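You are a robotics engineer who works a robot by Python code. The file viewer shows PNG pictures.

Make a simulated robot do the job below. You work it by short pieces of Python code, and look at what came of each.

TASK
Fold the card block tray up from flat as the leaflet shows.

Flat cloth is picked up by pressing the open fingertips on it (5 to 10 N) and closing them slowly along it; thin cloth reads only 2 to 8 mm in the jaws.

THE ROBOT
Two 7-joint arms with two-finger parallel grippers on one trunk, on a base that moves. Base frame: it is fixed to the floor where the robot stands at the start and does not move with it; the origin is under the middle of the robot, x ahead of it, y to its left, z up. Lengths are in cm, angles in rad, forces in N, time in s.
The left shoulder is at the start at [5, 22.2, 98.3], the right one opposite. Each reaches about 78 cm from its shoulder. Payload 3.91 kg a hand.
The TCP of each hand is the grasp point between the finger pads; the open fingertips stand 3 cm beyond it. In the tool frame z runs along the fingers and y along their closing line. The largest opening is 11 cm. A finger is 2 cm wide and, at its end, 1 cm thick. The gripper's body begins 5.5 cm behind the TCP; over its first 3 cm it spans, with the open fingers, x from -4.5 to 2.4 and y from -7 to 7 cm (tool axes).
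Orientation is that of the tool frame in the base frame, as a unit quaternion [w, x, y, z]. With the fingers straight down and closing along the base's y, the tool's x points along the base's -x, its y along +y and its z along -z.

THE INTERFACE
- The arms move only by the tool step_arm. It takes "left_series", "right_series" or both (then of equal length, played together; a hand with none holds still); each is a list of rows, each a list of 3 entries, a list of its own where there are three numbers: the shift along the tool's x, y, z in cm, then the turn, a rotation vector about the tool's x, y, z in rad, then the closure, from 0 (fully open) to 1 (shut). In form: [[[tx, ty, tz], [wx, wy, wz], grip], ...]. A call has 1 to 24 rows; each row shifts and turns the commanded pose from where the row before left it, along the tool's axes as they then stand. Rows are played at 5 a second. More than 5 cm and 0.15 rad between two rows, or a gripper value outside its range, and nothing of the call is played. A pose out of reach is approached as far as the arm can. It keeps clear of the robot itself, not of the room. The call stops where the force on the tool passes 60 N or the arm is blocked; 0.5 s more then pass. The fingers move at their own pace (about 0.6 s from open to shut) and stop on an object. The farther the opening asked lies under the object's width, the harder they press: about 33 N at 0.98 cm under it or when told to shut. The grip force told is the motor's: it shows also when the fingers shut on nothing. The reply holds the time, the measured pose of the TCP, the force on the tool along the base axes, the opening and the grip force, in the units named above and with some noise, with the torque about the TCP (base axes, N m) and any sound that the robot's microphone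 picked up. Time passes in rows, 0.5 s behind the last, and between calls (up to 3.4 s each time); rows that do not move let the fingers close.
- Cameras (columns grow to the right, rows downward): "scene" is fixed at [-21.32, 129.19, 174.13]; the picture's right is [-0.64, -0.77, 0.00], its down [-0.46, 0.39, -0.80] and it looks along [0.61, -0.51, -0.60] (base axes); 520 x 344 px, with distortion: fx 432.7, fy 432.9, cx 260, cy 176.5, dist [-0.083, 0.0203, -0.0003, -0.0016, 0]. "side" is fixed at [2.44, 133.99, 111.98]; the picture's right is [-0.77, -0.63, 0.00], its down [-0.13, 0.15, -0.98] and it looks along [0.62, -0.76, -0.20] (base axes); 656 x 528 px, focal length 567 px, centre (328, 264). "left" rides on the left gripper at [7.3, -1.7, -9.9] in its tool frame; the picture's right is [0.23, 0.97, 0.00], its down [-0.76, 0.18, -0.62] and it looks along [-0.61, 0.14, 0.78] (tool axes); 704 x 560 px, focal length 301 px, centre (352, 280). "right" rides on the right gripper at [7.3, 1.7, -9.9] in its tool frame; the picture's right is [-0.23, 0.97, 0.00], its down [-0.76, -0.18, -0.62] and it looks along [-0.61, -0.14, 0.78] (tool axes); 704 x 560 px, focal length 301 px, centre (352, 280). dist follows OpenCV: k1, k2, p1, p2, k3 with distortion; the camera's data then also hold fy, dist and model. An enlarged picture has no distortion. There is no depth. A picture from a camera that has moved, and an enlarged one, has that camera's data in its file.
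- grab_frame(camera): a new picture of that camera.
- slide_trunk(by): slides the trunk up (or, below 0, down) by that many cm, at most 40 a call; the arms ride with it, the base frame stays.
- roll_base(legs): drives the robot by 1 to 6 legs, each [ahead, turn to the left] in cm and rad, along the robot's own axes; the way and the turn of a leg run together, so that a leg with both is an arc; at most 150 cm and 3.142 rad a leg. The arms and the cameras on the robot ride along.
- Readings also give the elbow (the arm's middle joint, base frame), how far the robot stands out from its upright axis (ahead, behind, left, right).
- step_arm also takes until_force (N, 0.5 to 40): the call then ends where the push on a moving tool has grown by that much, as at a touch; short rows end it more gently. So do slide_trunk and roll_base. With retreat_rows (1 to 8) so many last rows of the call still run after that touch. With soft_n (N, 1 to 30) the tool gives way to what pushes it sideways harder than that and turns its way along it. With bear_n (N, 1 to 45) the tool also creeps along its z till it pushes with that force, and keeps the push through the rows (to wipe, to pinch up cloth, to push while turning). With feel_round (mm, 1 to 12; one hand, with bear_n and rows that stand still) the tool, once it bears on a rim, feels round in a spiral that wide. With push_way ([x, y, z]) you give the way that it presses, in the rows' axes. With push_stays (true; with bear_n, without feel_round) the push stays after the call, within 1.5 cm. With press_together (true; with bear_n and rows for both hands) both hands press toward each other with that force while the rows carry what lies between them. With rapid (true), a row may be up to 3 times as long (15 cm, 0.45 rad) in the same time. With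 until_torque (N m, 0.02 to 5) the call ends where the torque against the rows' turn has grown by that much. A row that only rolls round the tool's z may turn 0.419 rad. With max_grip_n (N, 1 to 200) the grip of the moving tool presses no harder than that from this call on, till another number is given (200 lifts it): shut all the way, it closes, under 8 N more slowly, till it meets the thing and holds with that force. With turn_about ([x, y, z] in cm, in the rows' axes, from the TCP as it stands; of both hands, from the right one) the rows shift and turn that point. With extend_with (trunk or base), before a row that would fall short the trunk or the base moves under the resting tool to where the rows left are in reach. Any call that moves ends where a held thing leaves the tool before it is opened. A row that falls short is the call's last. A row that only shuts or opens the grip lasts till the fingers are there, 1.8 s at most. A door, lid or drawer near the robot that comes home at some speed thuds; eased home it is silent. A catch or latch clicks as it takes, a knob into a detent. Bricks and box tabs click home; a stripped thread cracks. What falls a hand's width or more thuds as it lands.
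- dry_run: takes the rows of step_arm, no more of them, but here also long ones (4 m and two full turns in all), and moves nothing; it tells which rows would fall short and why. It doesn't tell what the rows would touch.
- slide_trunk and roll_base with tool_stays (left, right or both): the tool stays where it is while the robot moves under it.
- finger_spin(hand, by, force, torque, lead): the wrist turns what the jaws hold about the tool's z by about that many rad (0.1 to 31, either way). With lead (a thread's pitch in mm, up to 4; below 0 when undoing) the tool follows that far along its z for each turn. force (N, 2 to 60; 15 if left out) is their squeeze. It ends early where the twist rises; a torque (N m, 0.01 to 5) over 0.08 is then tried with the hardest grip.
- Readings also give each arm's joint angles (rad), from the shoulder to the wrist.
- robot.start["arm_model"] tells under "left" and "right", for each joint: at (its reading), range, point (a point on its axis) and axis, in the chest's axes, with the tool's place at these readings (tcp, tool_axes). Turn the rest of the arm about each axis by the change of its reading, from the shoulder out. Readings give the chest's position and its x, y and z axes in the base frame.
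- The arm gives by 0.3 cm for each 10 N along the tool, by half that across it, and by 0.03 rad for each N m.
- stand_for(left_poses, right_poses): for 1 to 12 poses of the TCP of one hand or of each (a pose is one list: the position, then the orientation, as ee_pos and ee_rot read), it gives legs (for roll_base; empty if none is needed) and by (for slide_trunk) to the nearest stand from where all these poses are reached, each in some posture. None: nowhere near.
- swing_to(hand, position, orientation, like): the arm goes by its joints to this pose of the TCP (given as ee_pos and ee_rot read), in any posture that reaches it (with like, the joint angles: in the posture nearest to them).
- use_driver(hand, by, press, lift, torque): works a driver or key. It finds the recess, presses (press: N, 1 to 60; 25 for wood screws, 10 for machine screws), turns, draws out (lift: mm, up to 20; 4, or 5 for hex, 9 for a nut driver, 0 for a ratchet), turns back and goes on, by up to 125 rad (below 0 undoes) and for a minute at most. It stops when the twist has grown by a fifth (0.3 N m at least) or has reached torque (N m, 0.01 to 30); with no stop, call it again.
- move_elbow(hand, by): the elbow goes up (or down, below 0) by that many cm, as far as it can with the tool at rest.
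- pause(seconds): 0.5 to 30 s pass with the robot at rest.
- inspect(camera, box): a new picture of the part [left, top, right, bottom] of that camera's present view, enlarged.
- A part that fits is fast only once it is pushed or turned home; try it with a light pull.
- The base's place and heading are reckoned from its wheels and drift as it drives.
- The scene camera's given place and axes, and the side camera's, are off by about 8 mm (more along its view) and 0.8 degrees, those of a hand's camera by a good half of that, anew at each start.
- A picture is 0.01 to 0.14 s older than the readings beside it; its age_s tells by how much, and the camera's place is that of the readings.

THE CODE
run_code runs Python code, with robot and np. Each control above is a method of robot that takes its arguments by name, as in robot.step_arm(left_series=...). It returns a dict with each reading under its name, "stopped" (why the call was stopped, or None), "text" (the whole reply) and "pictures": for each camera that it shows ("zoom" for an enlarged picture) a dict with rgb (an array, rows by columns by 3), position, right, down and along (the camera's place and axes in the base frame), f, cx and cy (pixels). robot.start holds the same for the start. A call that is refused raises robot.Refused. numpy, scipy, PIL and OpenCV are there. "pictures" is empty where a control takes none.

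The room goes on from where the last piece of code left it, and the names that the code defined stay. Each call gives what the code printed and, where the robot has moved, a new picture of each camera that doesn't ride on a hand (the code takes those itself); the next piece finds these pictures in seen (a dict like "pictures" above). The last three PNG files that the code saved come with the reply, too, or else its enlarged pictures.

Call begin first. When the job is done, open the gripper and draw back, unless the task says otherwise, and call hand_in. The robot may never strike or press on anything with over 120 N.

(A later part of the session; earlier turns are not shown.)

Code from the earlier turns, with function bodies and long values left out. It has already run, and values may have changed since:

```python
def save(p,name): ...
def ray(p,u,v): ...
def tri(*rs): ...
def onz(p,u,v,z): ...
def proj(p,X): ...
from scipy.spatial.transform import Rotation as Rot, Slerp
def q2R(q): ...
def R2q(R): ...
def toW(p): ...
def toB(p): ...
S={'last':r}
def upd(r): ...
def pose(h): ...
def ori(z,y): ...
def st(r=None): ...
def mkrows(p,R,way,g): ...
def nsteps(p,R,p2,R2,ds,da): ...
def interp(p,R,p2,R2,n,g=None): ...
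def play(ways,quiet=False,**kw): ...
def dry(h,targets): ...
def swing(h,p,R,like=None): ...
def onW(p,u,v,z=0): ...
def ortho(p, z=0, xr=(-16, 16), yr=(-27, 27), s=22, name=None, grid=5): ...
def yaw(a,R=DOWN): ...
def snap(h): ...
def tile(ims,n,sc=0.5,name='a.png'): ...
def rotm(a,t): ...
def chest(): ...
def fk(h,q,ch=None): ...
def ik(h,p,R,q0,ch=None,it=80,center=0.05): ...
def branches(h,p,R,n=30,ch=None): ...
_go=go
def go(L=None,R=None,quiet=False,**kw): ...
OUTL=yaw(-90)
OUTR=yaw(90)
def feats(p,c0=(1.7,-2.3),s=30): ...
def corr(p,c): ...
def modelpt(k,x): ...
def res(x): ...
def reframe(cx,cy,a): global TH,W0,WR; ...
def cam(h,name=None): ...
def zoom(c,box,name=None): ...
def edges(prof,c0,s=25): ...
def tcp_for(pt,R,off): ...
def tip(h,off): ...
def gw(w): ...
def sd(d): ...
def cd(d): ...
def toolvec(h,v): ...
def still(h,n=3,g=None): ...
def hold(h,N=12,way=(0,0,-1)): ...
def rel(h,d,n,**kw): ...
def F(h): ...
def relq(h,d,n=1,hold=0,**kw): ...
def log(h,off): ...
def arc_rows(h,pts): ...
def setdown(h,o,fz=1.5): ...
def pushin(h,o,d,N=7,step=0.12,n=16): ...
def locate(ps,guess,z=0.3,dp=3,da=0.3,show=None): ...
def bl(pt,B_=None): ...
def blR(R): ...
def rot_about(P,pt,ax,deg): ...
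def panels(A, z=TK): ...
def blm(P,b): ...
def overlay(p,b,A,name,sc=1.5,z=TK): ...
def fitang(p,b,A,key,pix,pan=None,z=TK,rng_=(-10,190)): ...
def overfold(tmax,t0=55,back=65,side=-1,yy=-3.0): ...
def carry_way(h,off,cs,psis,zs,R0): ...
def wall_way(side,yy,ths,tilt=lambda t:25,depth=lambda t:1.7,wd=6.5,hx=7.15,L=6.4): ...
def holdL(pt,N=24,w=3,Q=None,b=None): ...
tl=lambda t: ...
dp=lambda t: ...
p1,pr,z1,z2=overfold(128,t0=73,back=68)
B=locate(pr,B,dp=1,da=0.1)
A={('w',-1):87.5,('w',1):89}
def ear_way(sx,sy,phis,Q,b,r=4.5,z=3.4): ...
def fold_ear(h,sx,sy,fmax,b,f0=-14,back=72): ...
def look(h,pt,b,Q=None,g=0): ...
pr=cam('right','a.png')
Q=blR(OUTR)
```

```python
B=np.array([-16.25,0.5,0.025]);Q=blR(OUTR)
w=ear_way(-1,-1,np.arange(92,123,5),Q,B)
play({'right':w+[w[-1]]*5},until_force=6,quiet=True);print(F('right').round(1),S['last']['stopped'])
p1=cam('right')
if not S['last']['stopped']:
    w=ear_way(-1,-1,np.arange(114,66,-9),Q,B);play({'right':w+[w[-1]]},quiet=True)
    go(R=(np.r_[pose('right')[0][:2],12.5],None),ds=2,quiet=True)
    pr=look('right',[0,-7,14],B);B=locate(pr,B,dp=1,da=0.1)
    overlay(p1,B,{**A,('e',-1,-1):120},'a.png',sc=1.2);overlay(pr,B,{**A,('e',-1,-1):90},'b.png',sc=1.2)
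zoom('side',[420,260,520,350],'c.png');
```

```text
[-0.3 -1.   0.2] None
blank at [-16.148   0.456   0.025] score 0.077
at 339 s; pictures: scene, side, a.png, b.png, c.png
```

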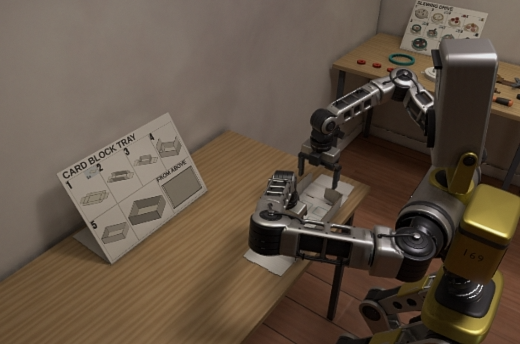

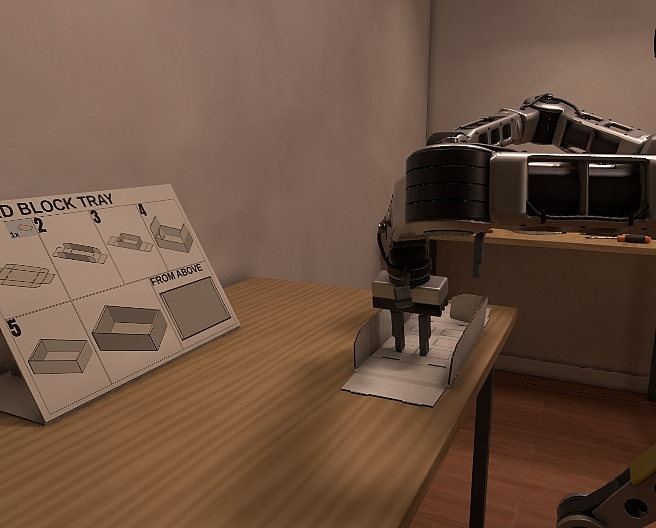

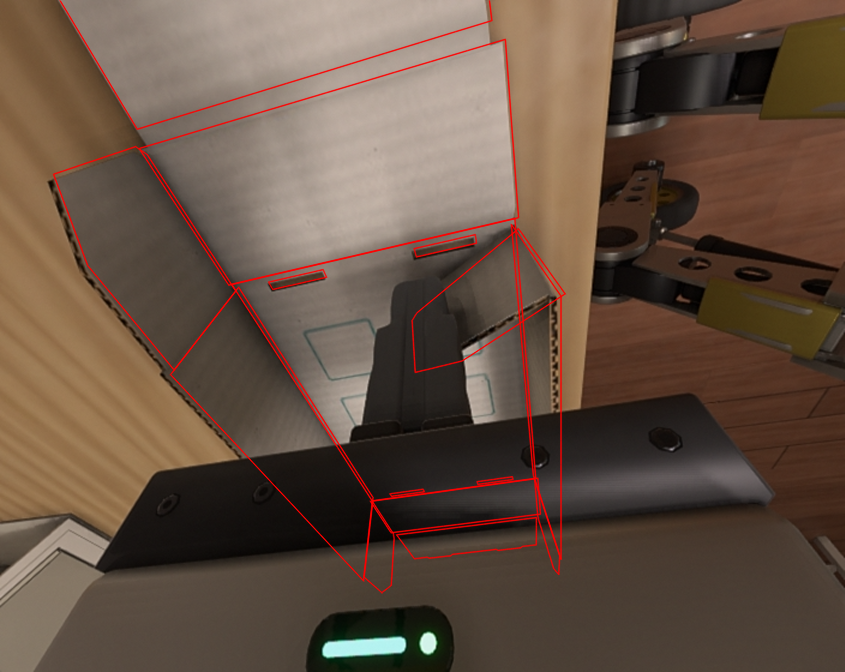

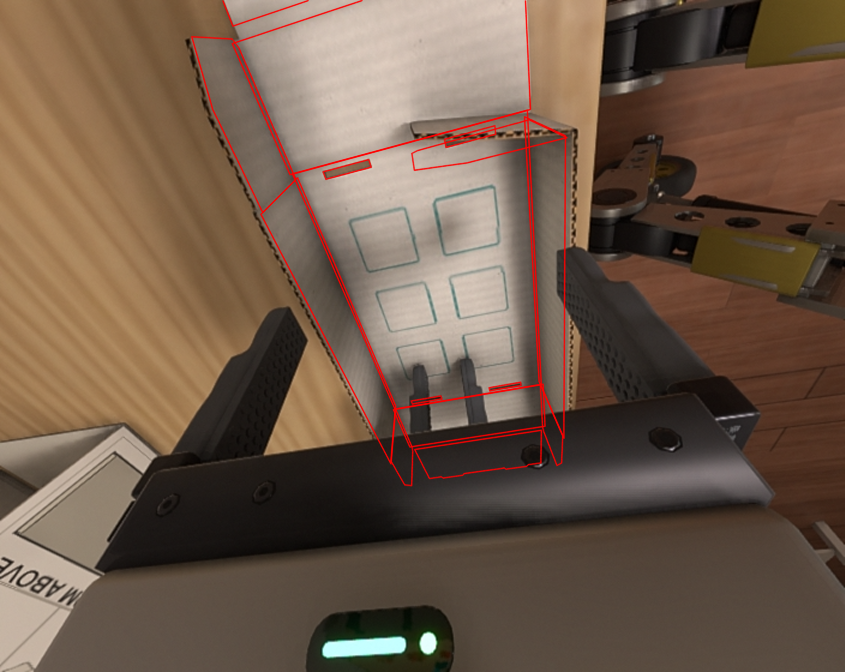

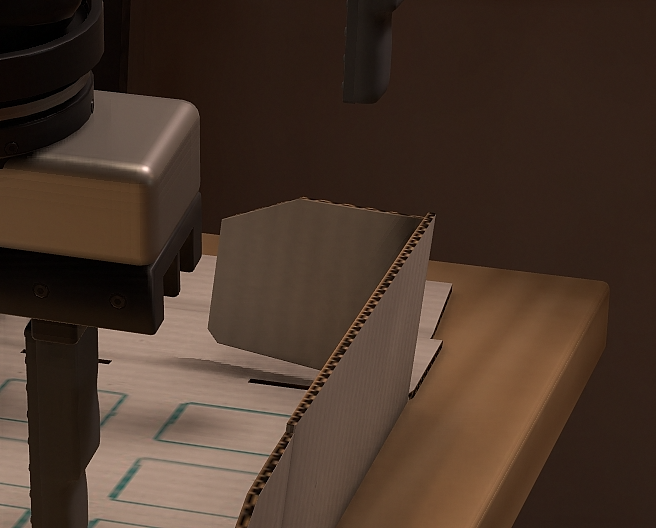

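```python
print('near wall',fitang(pr,B,A,('w',-1),[(572/1.2,160/1.2),(570/1.2,390/1.2)],rng_=(60,120)))
print('far wall',fitang(pr,B,A,('w',1),[(265/1.2,217/1.2),(360/1.2,400/1.2)],rng_=(60,120)))
A[('w',-1)]=84.5
print('ear',fitang(pr,B,A,('e',-1,-1),[(480/1.2,137/1.2),(430/1.2,137/1.2)],rng_=(40,120)))
pz=zoom('right',[310,70,510,170]);overlay(pz,B,{**A,('e',-1,-1):79},'a.png',sc=1.3)
```

```text
near wall [(84.0, 0.07)]
far wall [(90.5, 0.1)]
ear [(77.5, 0.03)]
at 339 s; pictures: a.png
```

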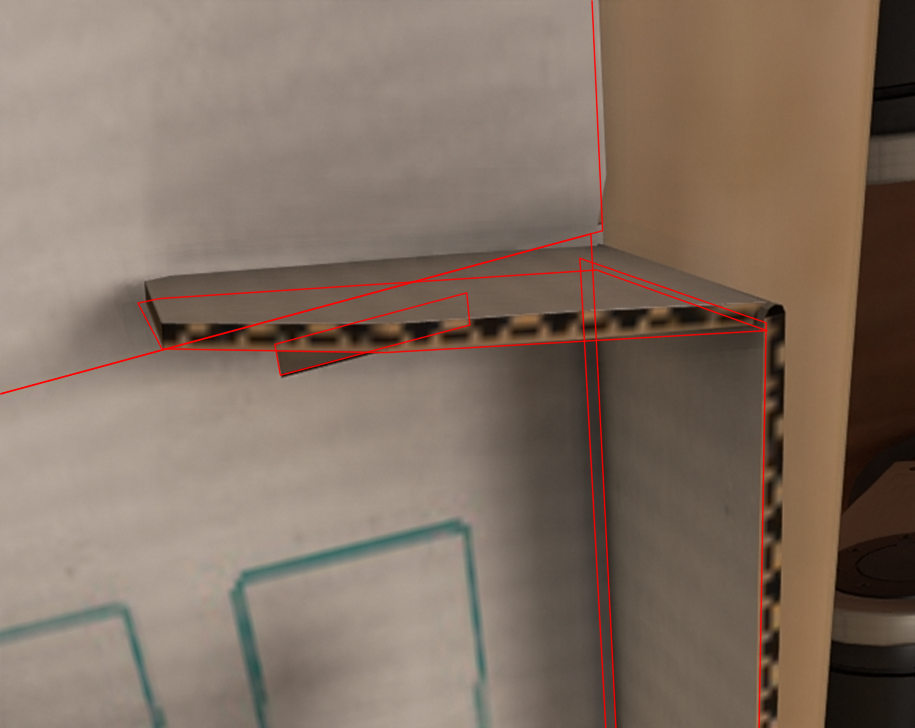

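```python
def ear_way(sx,sy,phis,Q,b,r=4.3,z=1.5):
    way=[]
    for f in phis:
        d=np.array([-sx*sd(f),sy*cd(f),0]);n=np.array([sx*cd(f),sy*sd(f),0])
        c=np.array([sx*7.15,sy*11,z])+r*d+(0.15+abs(n[0])*0.95+abs(n[1])*1.0)*n
        tau=np.interp(f,[45,90,125],[15,0,-10])
        Rz=Rot.from_euler('z',b[2]);Q2=Rz*Rot.from_euler('y',sx*tau,degrees=True)*Rz.inv()*Q
        way.append((tcp_for(bl(c,b),Q2,[0,0,3]),Q2,1.0))
    return way
def fold_ear(h,sx,sy,fmax,b,f0=-16,back=70):
    Q=Rot.from_euler('z',b[2])*(OUTR if h=='right' else OUTL);K=h[0].upper()
    w=ear_way(sx,sy,np.r_[np.arange(f0,fmax-2,6),fmax],Q,b)
    up=w[0][0]-w[0][1].apply([0,0,1])*7.5
    t=dry(h,[(up,w[0][1])]+w[::4])
    if not t.startswith('every'): print(t);return None
    if pose(h)[0][2]<11.5: go(**{K:(np.r_[pose(h)[0][:2],12.5],None)},ds=2,quiet=True)
    go(**{K:(up,w[0][1],1.0)},hold=2,quiet=True)
    go(**{K:w[0]},ds=1.5,hold=1,quiet=True,until_force=6)
    if S['last']['stopped']: return None
    play({h:w+[w[-1]]*5},until_force=8,quiet=True);print(F(h).round(1),S['last']['stopped'])
    if S['last']['stopped']: return None
    p1=cam(h)
    w=ear_way(sx,sy,np.arange(fmax-8,back,-8),Q,b)
    play({h:w+[w[-1]]},quiet=True)
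    go(**{K:(np.r_[pose(h)[0][:2],12.5],None)},ds=2,quiet=True)
    return p1
print(ear_way(1,-1,[0],OUTR,B)[0][1].apply([0,0,1]))
p1=fold_ear('right',-1,-1,135,B,f0=62)
if p1 is not None:
    pr=look('right',[0,-7,14],B);B=locate(pr,B,dp=1,da=0.1)
    overlay(p1,B,{**A,('e',-1,-1):133},'a.png',sc=1.2);overlay(pr,B,{**A,('e',-1,-1):90},'b.png',sc=1.2)
zoom('side',[420,260,520,350],'c.png');
```

```text
[-0.25873682 -0.00652346 -0.96592583]
[ 0.2 -1.2 -0.6] None
blank at [-16.182   0.574   0.027] score 0.077
at 352 s; pictures: scene, side, a.png, b.png, c.png
```

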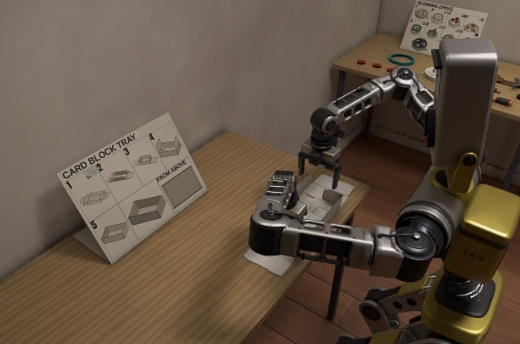

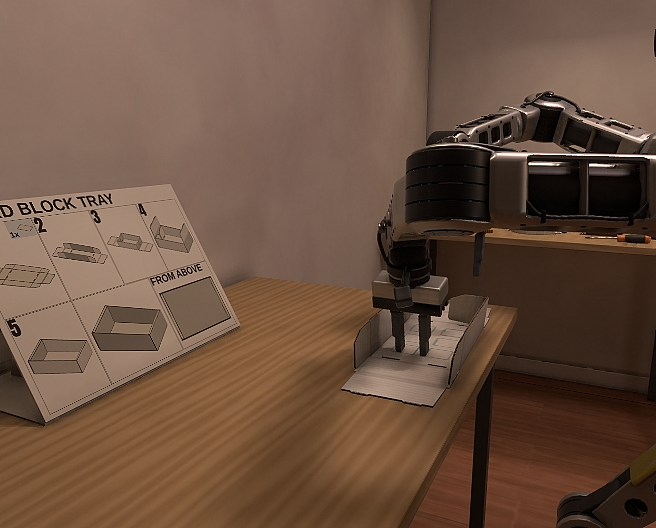

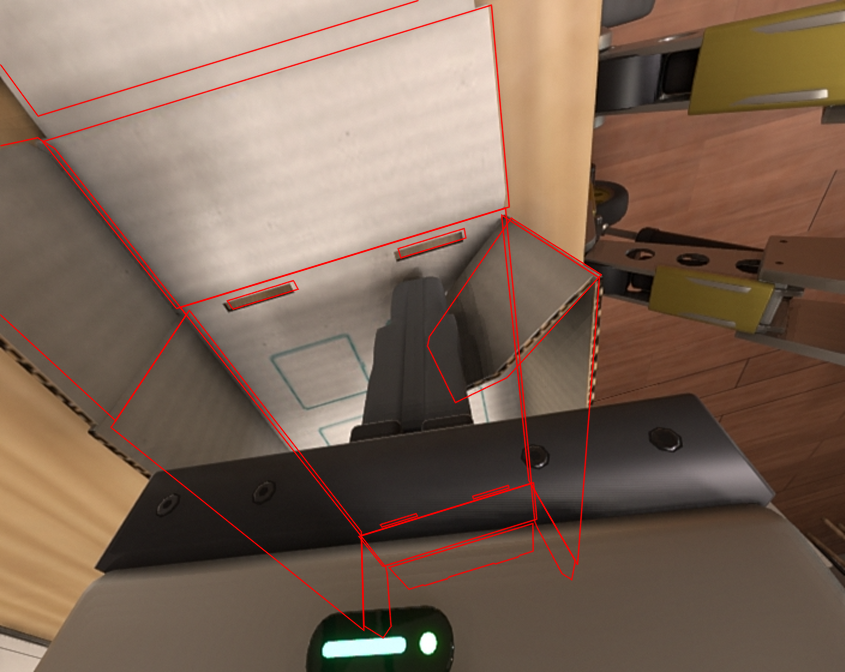

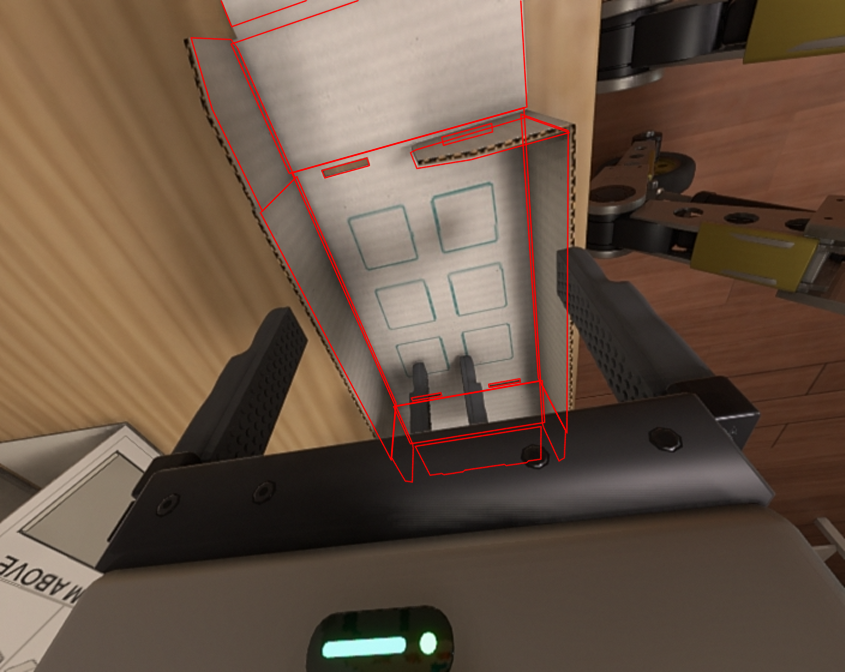

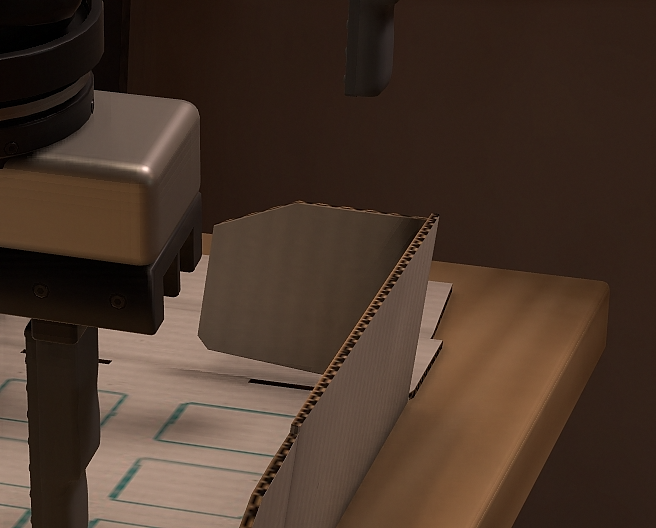

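```python
A[('e',-1,-1)]=89.5;A[('w',-1)]=83.5
p1=fold_ear('right',1,-1,135,B)
if p1 is not None:
    pr=look('right',[0,-7,14],B);B=locate(pr,B,dp=1,da=0.1)
    overlay(p1,B,{**A,('e',1,-1):133},'a.png',sc=1.2);overlay(pr,B,{**A,('e',1,-1):90},'b.png',sc=1.2)
zoom('side',[400,260,520,360],'c.png');
```

```text
[-0.4 -0.9  0.6] None
blank at [-16.101   0.695   0.025] score 0.077
at 369 s; pictures: scene, side, a.png, b.png, c.png
```

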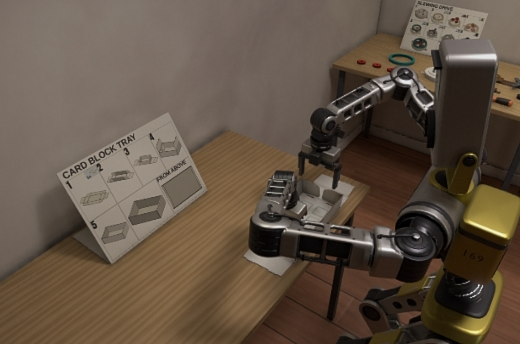

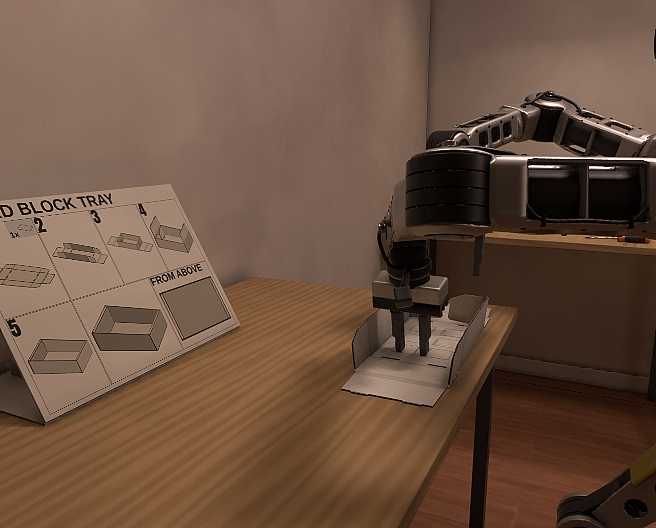

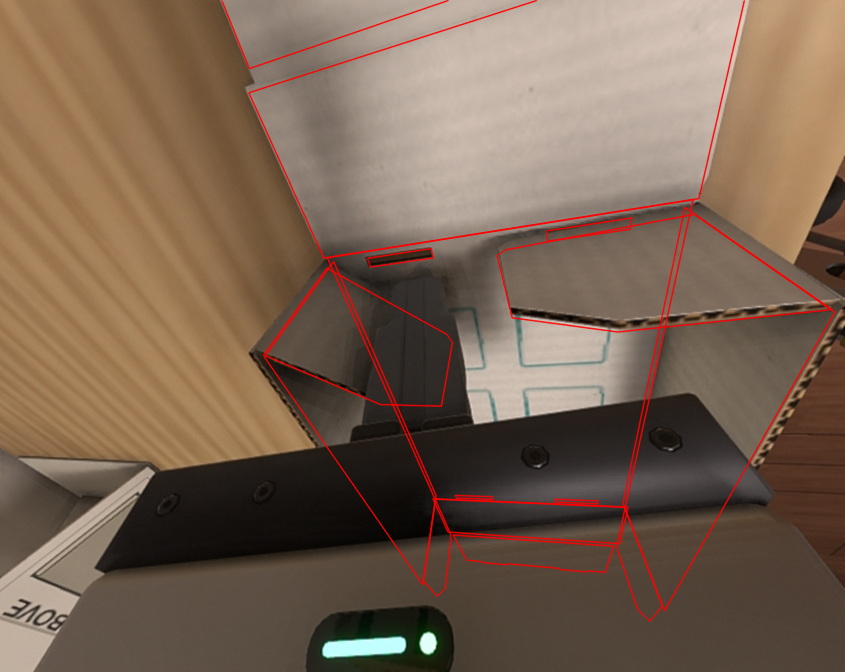

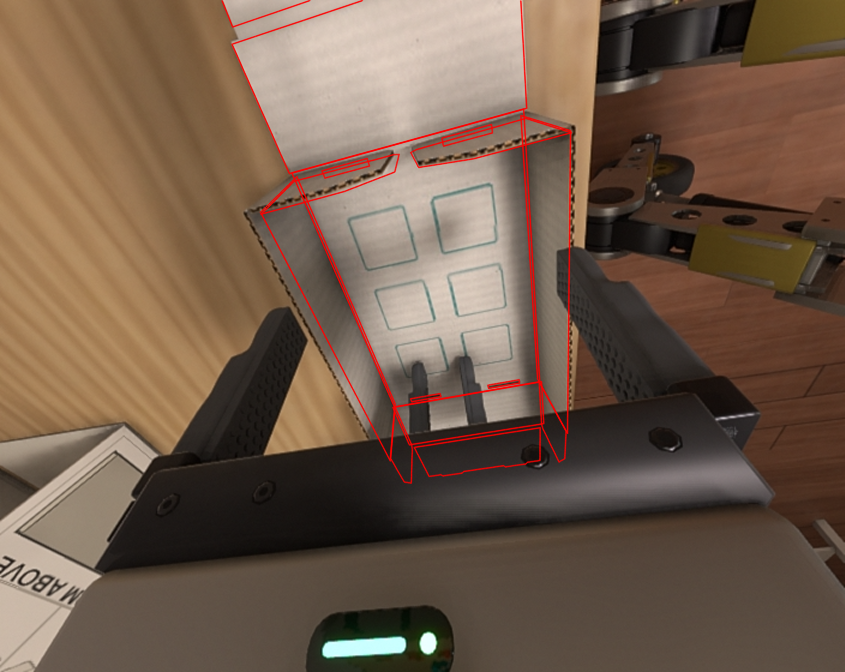

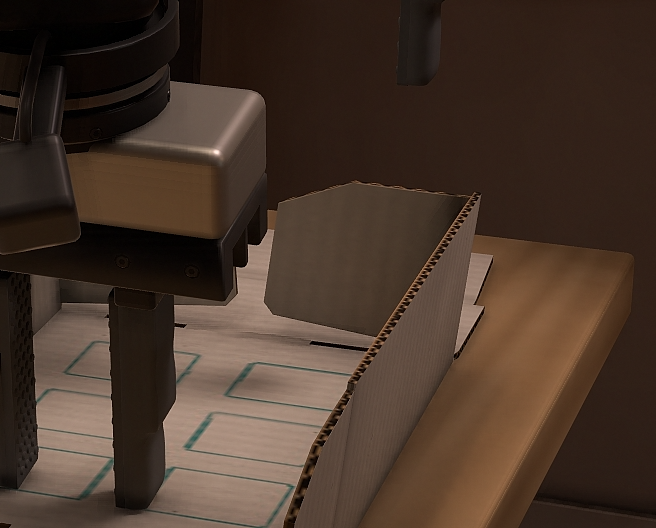

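```python
A[('e',1,-1)]=89;A[('w',1)]=85
HR=ori([0,sd(12),-cd(12)],[-1,0,0])
def holdR(pt,N=20,w=3,b=None,Q=None):
    b=B if b is None else b;Q=Q or Rot.from_euler('z',b[2])*HR
    go(R=(tcp_for(bl([pt[0],pt[1],9],b),Q,[0,0,3]),Q,gw(w)),hold=1,quiet=True)
    go(R=(tcp_for(bl([pt[0],pt[1],0.8],b),Q,[0,0,3]),Q),ds=1.2,hold=1,quiet=True)
    upd(robot.step_arm(**still('right',8),bear_n=N,push_way=toolvec('right',[0,0,-1]),push_stays=True));print('hold',F('right').round(1))
def lift(h,z=12.5):
    K=h[0].upper();_go(**{K:(np.r_[pose(h)[0][:2],z+1],None)},ds=1.5,quiet=True)
lift('left')
holdR([0,-5.5],N=18,w=5)
pl=look('left',[0,8,14],B);BL=locate(pl,B,dp=1,da=0.1)
p1=fold_ear('left',-1,1,135,BL)
if p1 is not None:
    pl=look('left',[0,7,14],BL);BL=locate(pl,BL,dp=1,da=0.1)
    overlay(p1,BL,{**A,('e',-1,1):133},'a.png',sc=1.2);overlay(pl,BL,{**A,('e',-1,1):90},'b.png',sc=1.2)
zoom('side',[330,260,520,420],'c.png');
```

```text
hold [-2.5 -2.5 14.6]
blank at [-16.44    0.665   0.026] score 0.063
[0.4 1.1 0.3] None
blank at [-16.379   0.608   0.027] score 0.065
at 396 s; pictures: scene, side, a.png, b.png, c.png
```

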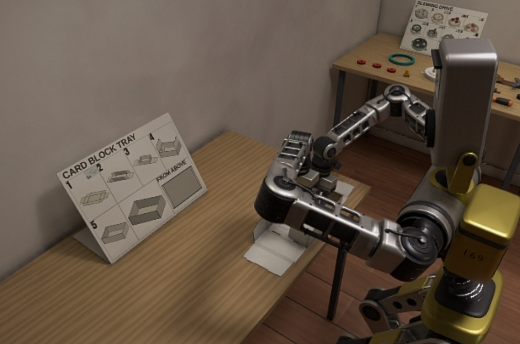

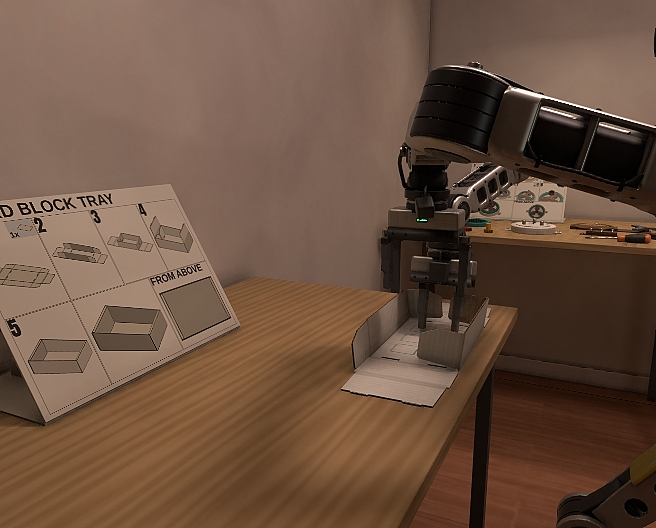

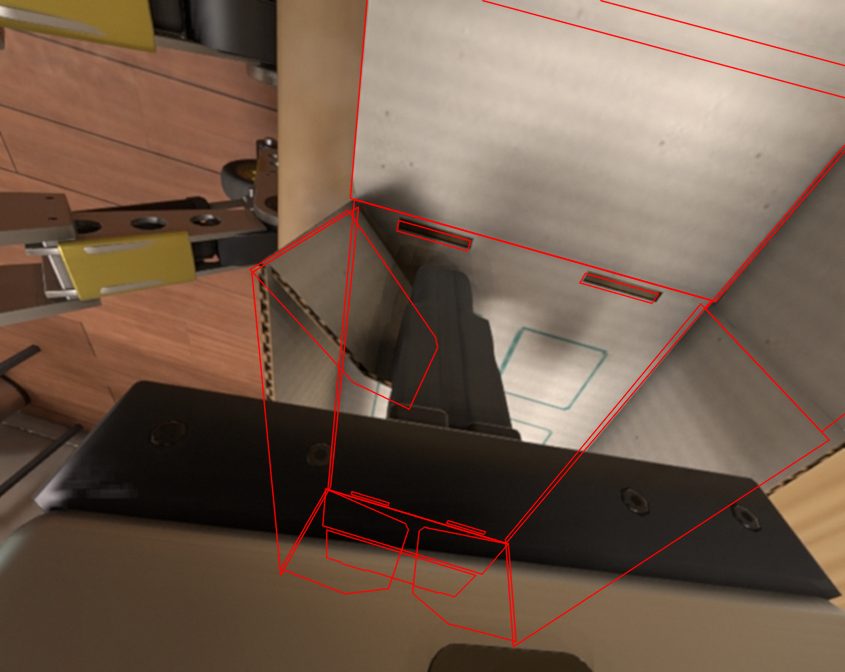

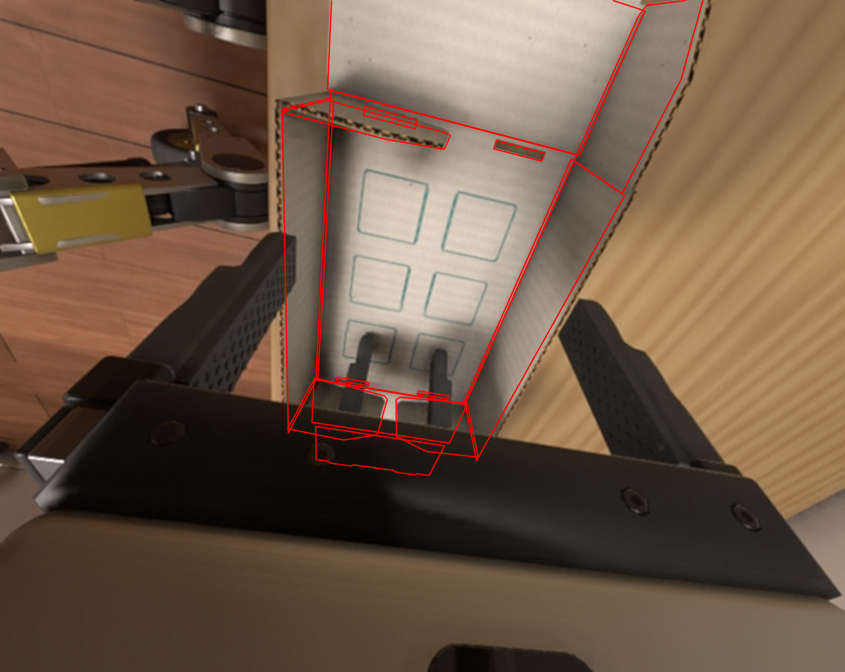

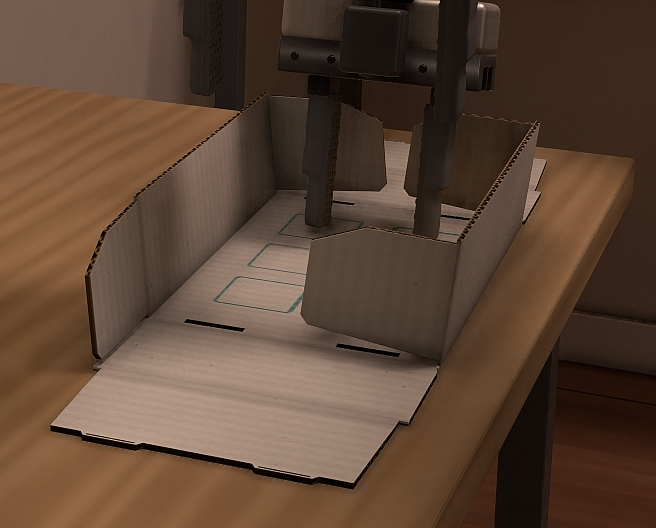

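```python
A[('e',-1,1)]=90
p1=fold_ear('left',1,1,135,BL)
if p1 is not None:
    pl=look('left',[0,7,14],BL);BL=locate(pl,BL,dp=1,da=0.1)
    overlay(p1,BL,{**A,('e',1,1):133},'a.png',sc=1.2);overlay(pl,BL,{**A,('e',1,1):90},'b.png',sc=1.2)
zoom('side',[330,260,520,420],'c.png');
```

```text
[-0.1  1.3  0.2] None
blank at [-16.393   0.604   0.026] score 0.066
at 412 s; pictures: scene, side, a.png, b.png, c.png
```

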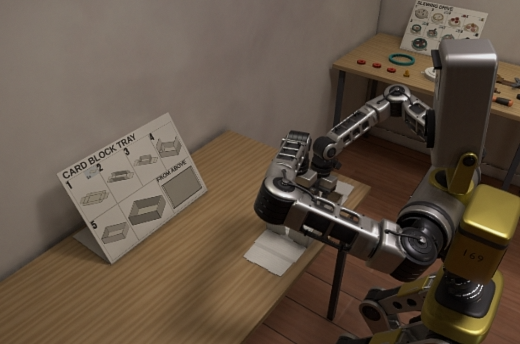

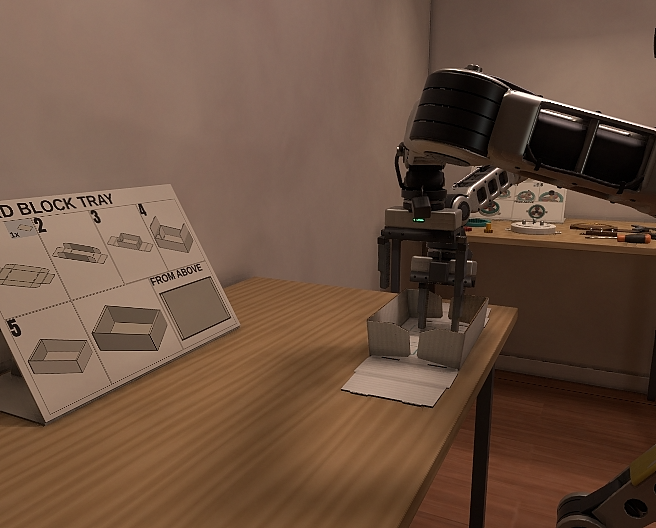

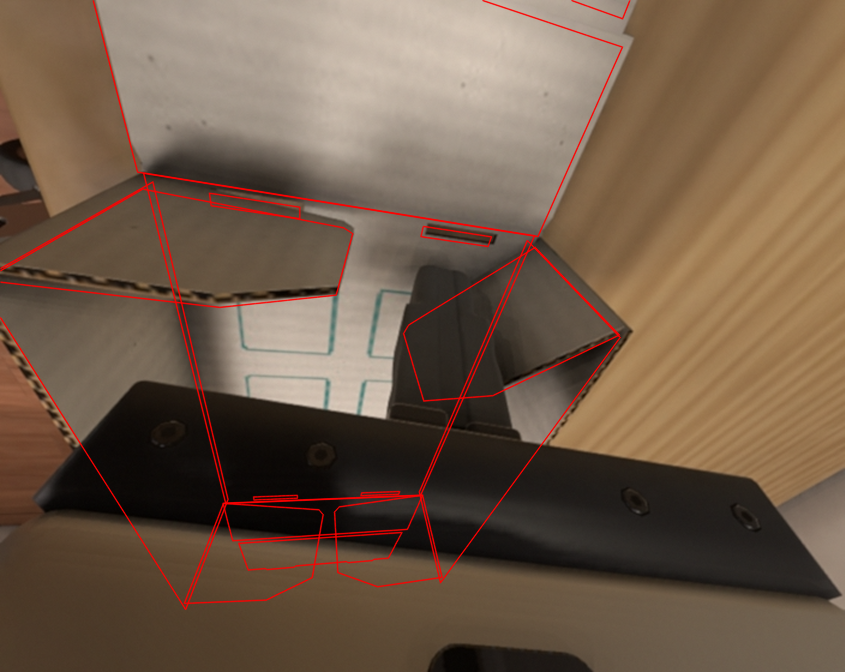

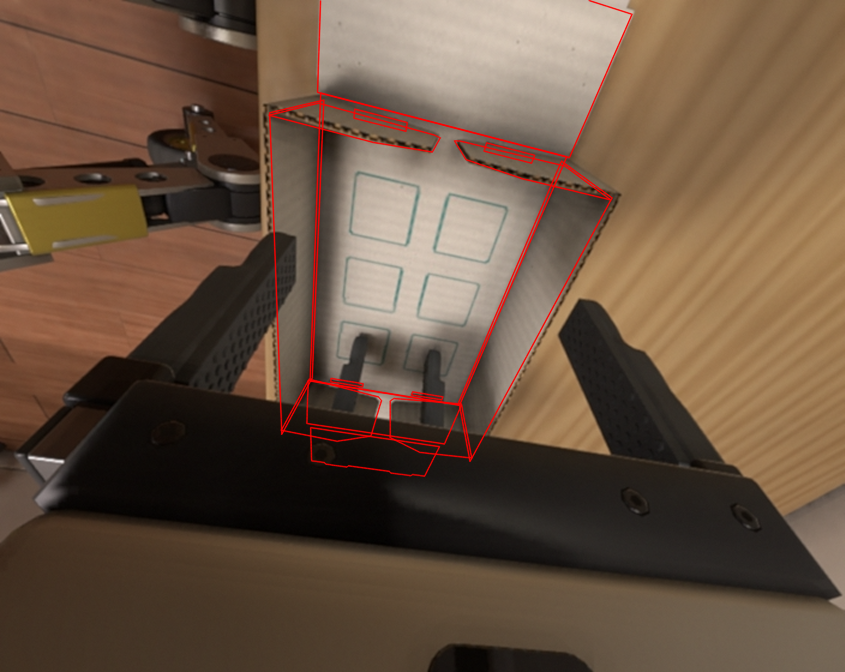

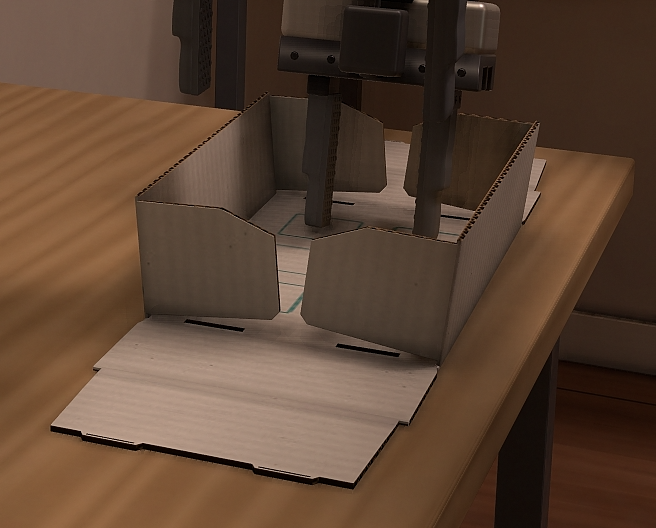

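```python
A[('e',1,1)]=90
def endR(sy,al,b): return Rot.from_euler('z',b[2])*ori([0,-sy*sd(al),-cd(al)],[0,1,0])
def endpose(sy,y,z,al,wd,b,x=0):
    R=endR(sy,al,b);return (tcp_for(bl([x,sy*y,z],b),R,[0,sy*wd/2,3]),R,gw(wd))
def inbl(p,b):
    c,s=np.cos(b[2]),np.sin(b[2]);d=np.array(p)-[b[0],b[1],0];return np.array([c*d[0]+s*d[1],-s*d[0]+c*d[1],d[2]])
go(L=endpose(1,25.4,10,3.5,8,BL),hold=2,quiet=True)
go(L=endpose(1,25.4,0.6,3.5,8,BL),ds=1.2,hold=2,quiet=True)
oL=[0,4,3];ydir=bl([0,1,0],BL)-bl([0,0,0],BL)
setdown('left',oL,1.2)
for k in range(14):
    relq('left',-ydir*0.12+[0,0,0.03*(F('left')[2]>2.5)-0.04*(F('left')[2]<0.5)],1,hold=2);print(inbl(tip('left',oL),BL).round(2),F('left').round(1))
    if F('left')@ydir>3.0+0.9*F('left')[2]: break
cam('left','a.png');zoom('side',[320,320,470,440],'c.png');
```

```text
[-1.708e+01  2.581e+01  1.000e-02] F [-1.3  0.2  3.4] other [-1.4 -1.4 17.2] 
[-6.00e-02  2.52e+01  1.00e-02] [-0.2  1.4  1.1]
[-0.03 25.07  0.14] [-0.9  1.7  3. ]
[-0.   24.94  0.13] [-1.   1.1  1.8]
[ 0.03 24.76  0.11] [-0.9  1.   1.2]
[-0.09 24.8   0.06] [-0.2  1.6  1.5]
[-6.000e-02  2.461e+01  2.000e-02] [1.3 0.7 1.2]
[-0.1  24.57  0.03] [-0.1  1.5  1.6]
[-0.12 24.54  0.04] [0.9 4.  1.5]
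[-0.13 24.47  0.04] [ 1.5  6.  -0.4]
at 430 s; pictures: scene, side, a.png, c.png
```

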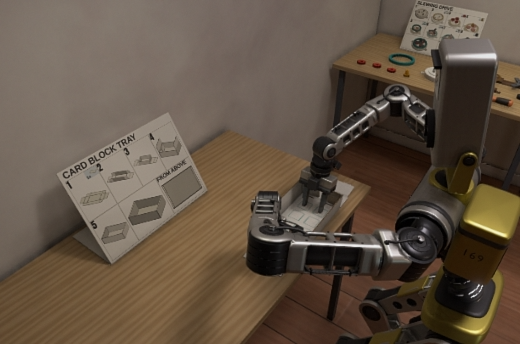

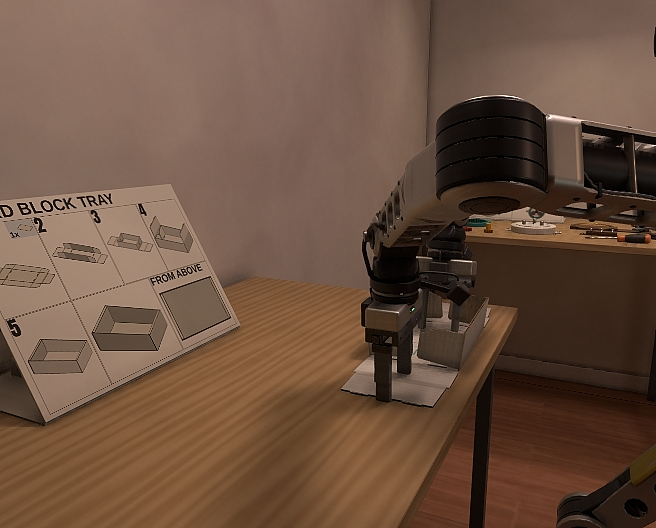

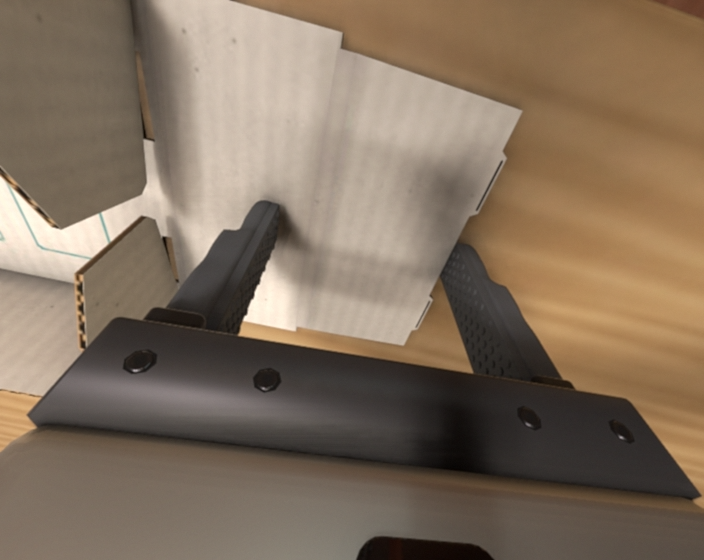

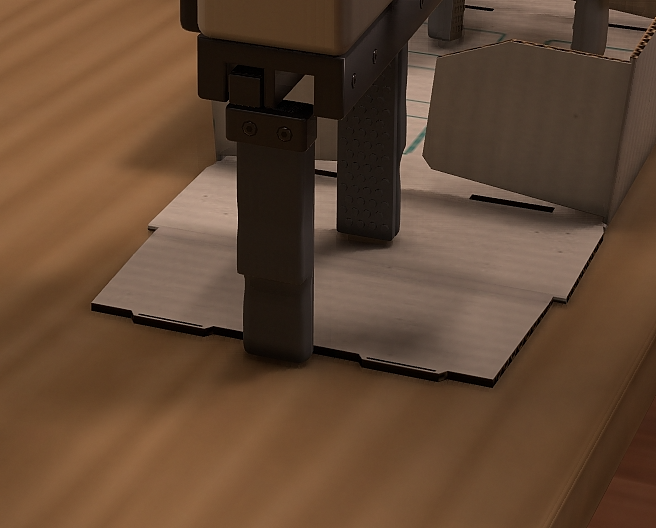

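```python
pts=[-ydir*(6.5*(1-cd(t))+0.15*6.5*sd(t))+[0,0,6.5*sd(t)] for t in np.linspace(0,15,7)]
upd(robot.step_arm(left_series=arc_rows('left',pts)));print(inbl(tip('left',oL),BL).round(2),F('left').round(1))
cam('left','a.png');zoom('side',[320,320,470,440],'c.png');
```

```text
[-0.15 24.24  1.83] [-1.9  9.2  1.8]
at 432 s; pictures: scene, side, a.png, c.png
```

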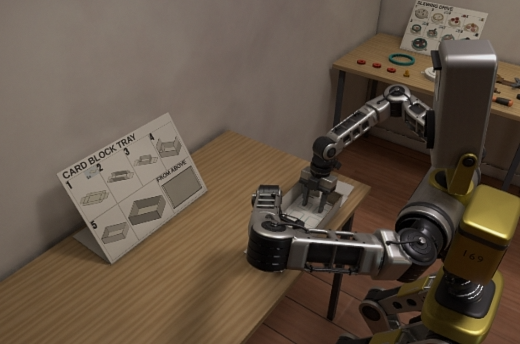

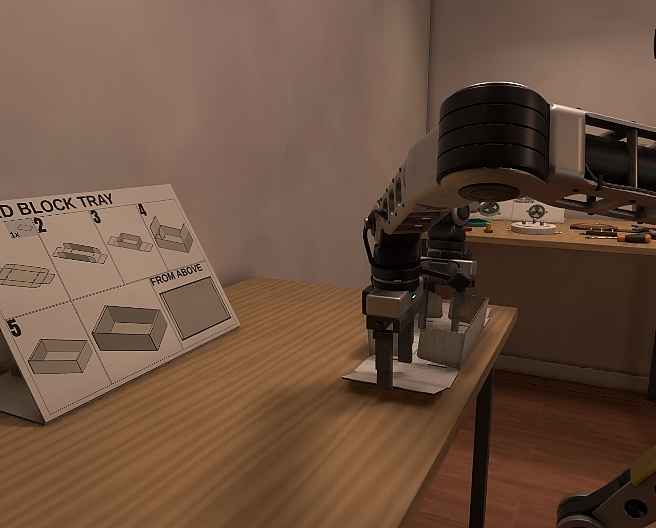

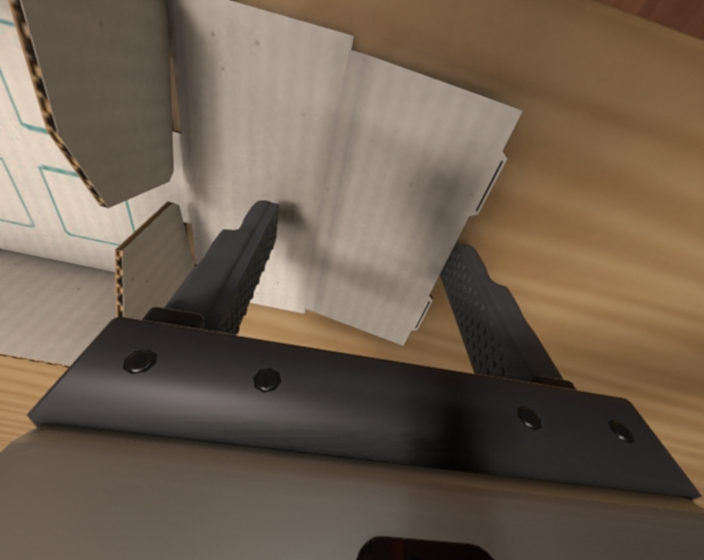

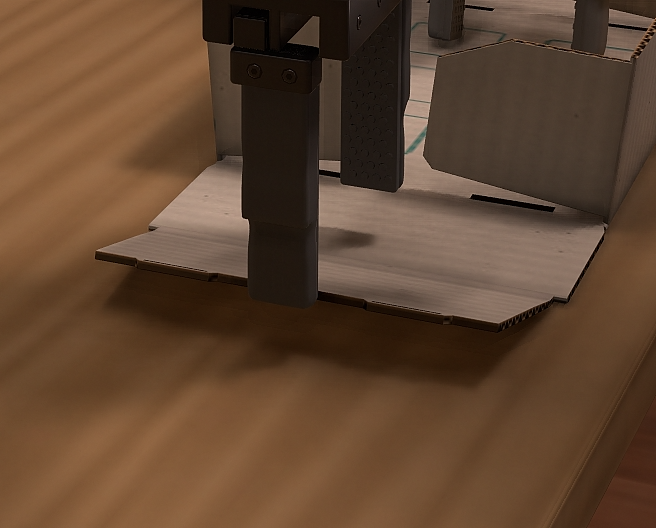

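```python
def endpath(sy,keys,b,ds=0.5,da=4,x=0):
    way=[]
    for k0,k1 in zip(keys[:-1],keys[1:]):
        k0=np.array(k0,float);k1=np.array(k1,float)
        n=max(1,int(np.ceil(max(np.hypot(*(k1-k0)[:2])/ds,abs(k1[2]-k0[2])/da,abs(k1[3]-k0[3])/0.5))))
        way+=[endpose(sy,*(k0+(k1-k0)*i/n),b,x) for i in range(1,n+1)]
    return way
w=endpath(1,[(24.24,1.83,3.5,8),(24.2,1.83,15,8),(24.1,1.8,25,8),(23.6,1.4,38,8),(23,1.3,45,8)],BL,x=-0.15)
t=dry('left',w[::3]+endpath(1,[(23,1.3,45,8),(17.3,1.3,45,11),(11.5,6,45,11)],BL,ds=3)[::2]);print(t)
if t.startswith('every'):
    play({'left':w+[w[-1]]*2},until_force=15);print(inbl(tip('left',oL),BL).round(2),F('left').round(1))
cam('left','a.png');zoom('side',[300,290,480,440],'c.png');
```

```text
every row is in reach
L p [-16.92  23.38   6.18] z [ 0.02 -0.69 -0.72] y [-0.02  0.72 -0.7 ] F [-1.3 18.5  2.2] w 8.2 5.2 el [-41.  51.  28.]
R p [-15.89  -5.59   3.36] z [-0.    0.2  -0.98] y [-1.   -0.03 -0.  ] F [-0.1 -9.8 18.4] w 4.97 0.2 el [-27. -34.  32.]
t 434.5 stopped None ["left joints allow a turn about the tool's z of: [3.316, -3.142]"]
[ 0.06 23.57  1.24] [-1.3 18.2  2.4]
at 435 s; pictures: scene, side, a.png, c.png
```

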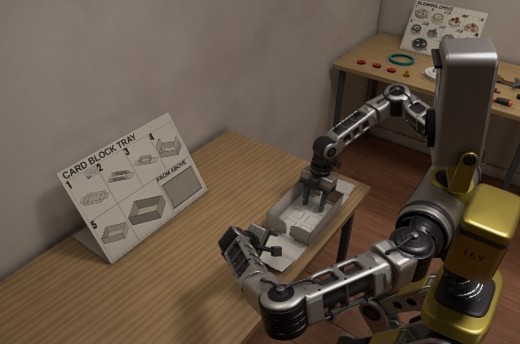

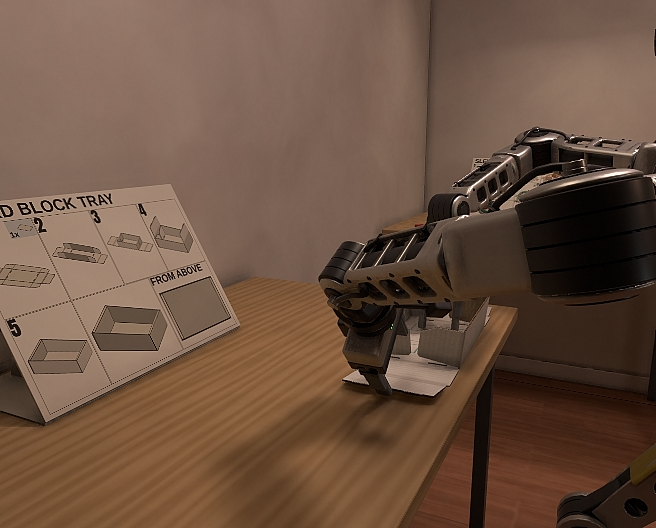

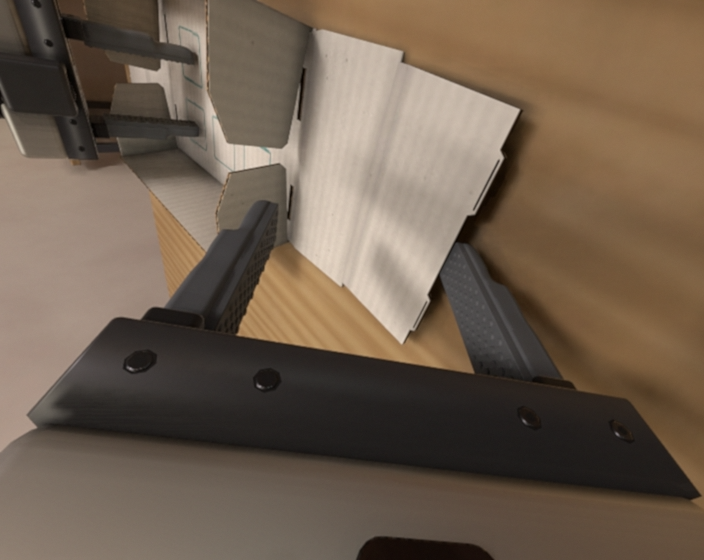

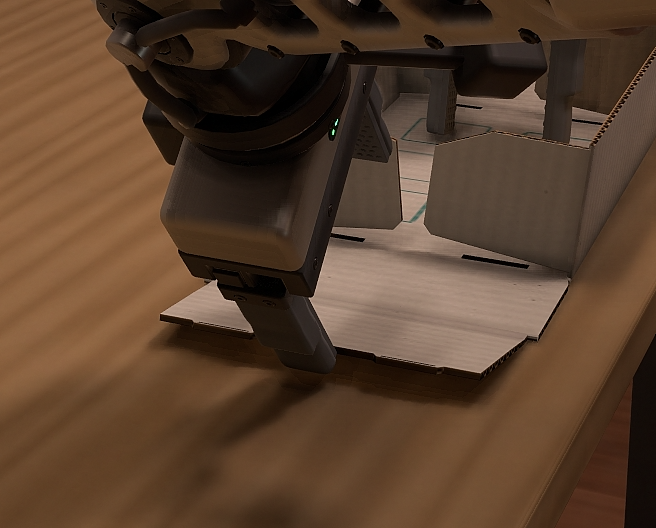

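```python
relq('left',ydir*0.35,2,hold=2);oL=[0,4.05,3];print(inbl(tip('left',oL),BL).round(2),F('left').round(1))
for k in range(10):
    t=inbl(tip('left',oL),BL);th=np.degrees(np.arcsin(np.clip((t[2])/6.6,0,1)))
    u=ydir*cd(th)+np.array([0,0,sd(th)]);v=-ydir*sd(th)+np.array([0,0,cd(th)])
    N=F('left')@u
    if N<1.0: break
    relq('left',v*0.45-u*np.clip((7-N)/60,-0.1,0.12),2,hold=2);print(round(th),inbl(tip('left',oL),BL).round(2),F('left').round(1))
cam('left','a.png');zoom('side',[300,290,480,440],'c.png');
```

```text
[ 0.09 23.69  1.1 ] [-0.4 13.3  1.7]
10 [ 0.18 23.6   1.67] [ 1.  10.5  1.4]
15 [ 0.2  23.43  2.09] [ 0.  10.6  1.4]
18 [ 0.03 23.22  2.5 ] [1.2 8.7 2. ]
22 [ 0.07 23.05  2.96] [1.2 7.2 1.6]
27 [ 0.22 22.92  3.33] [0.1 7.3 2.5]
30 [ 0.12 22.64  3.79] [1.4 7.2 2.9]
35 [ 0.21 22.35  4.21] [1.9 5.7 2.6]
40 [ 0.13 21.93  4.5 ] [1.2 5.9 2.4]
43 [ 0.1  21.75  4.91] [0.2 6.4 3.4]
48 [ 0.15 21.29  5.28] [1.3 5.2 3. ]
at 445 s; pictures: scene, side, a.png, c.png
```

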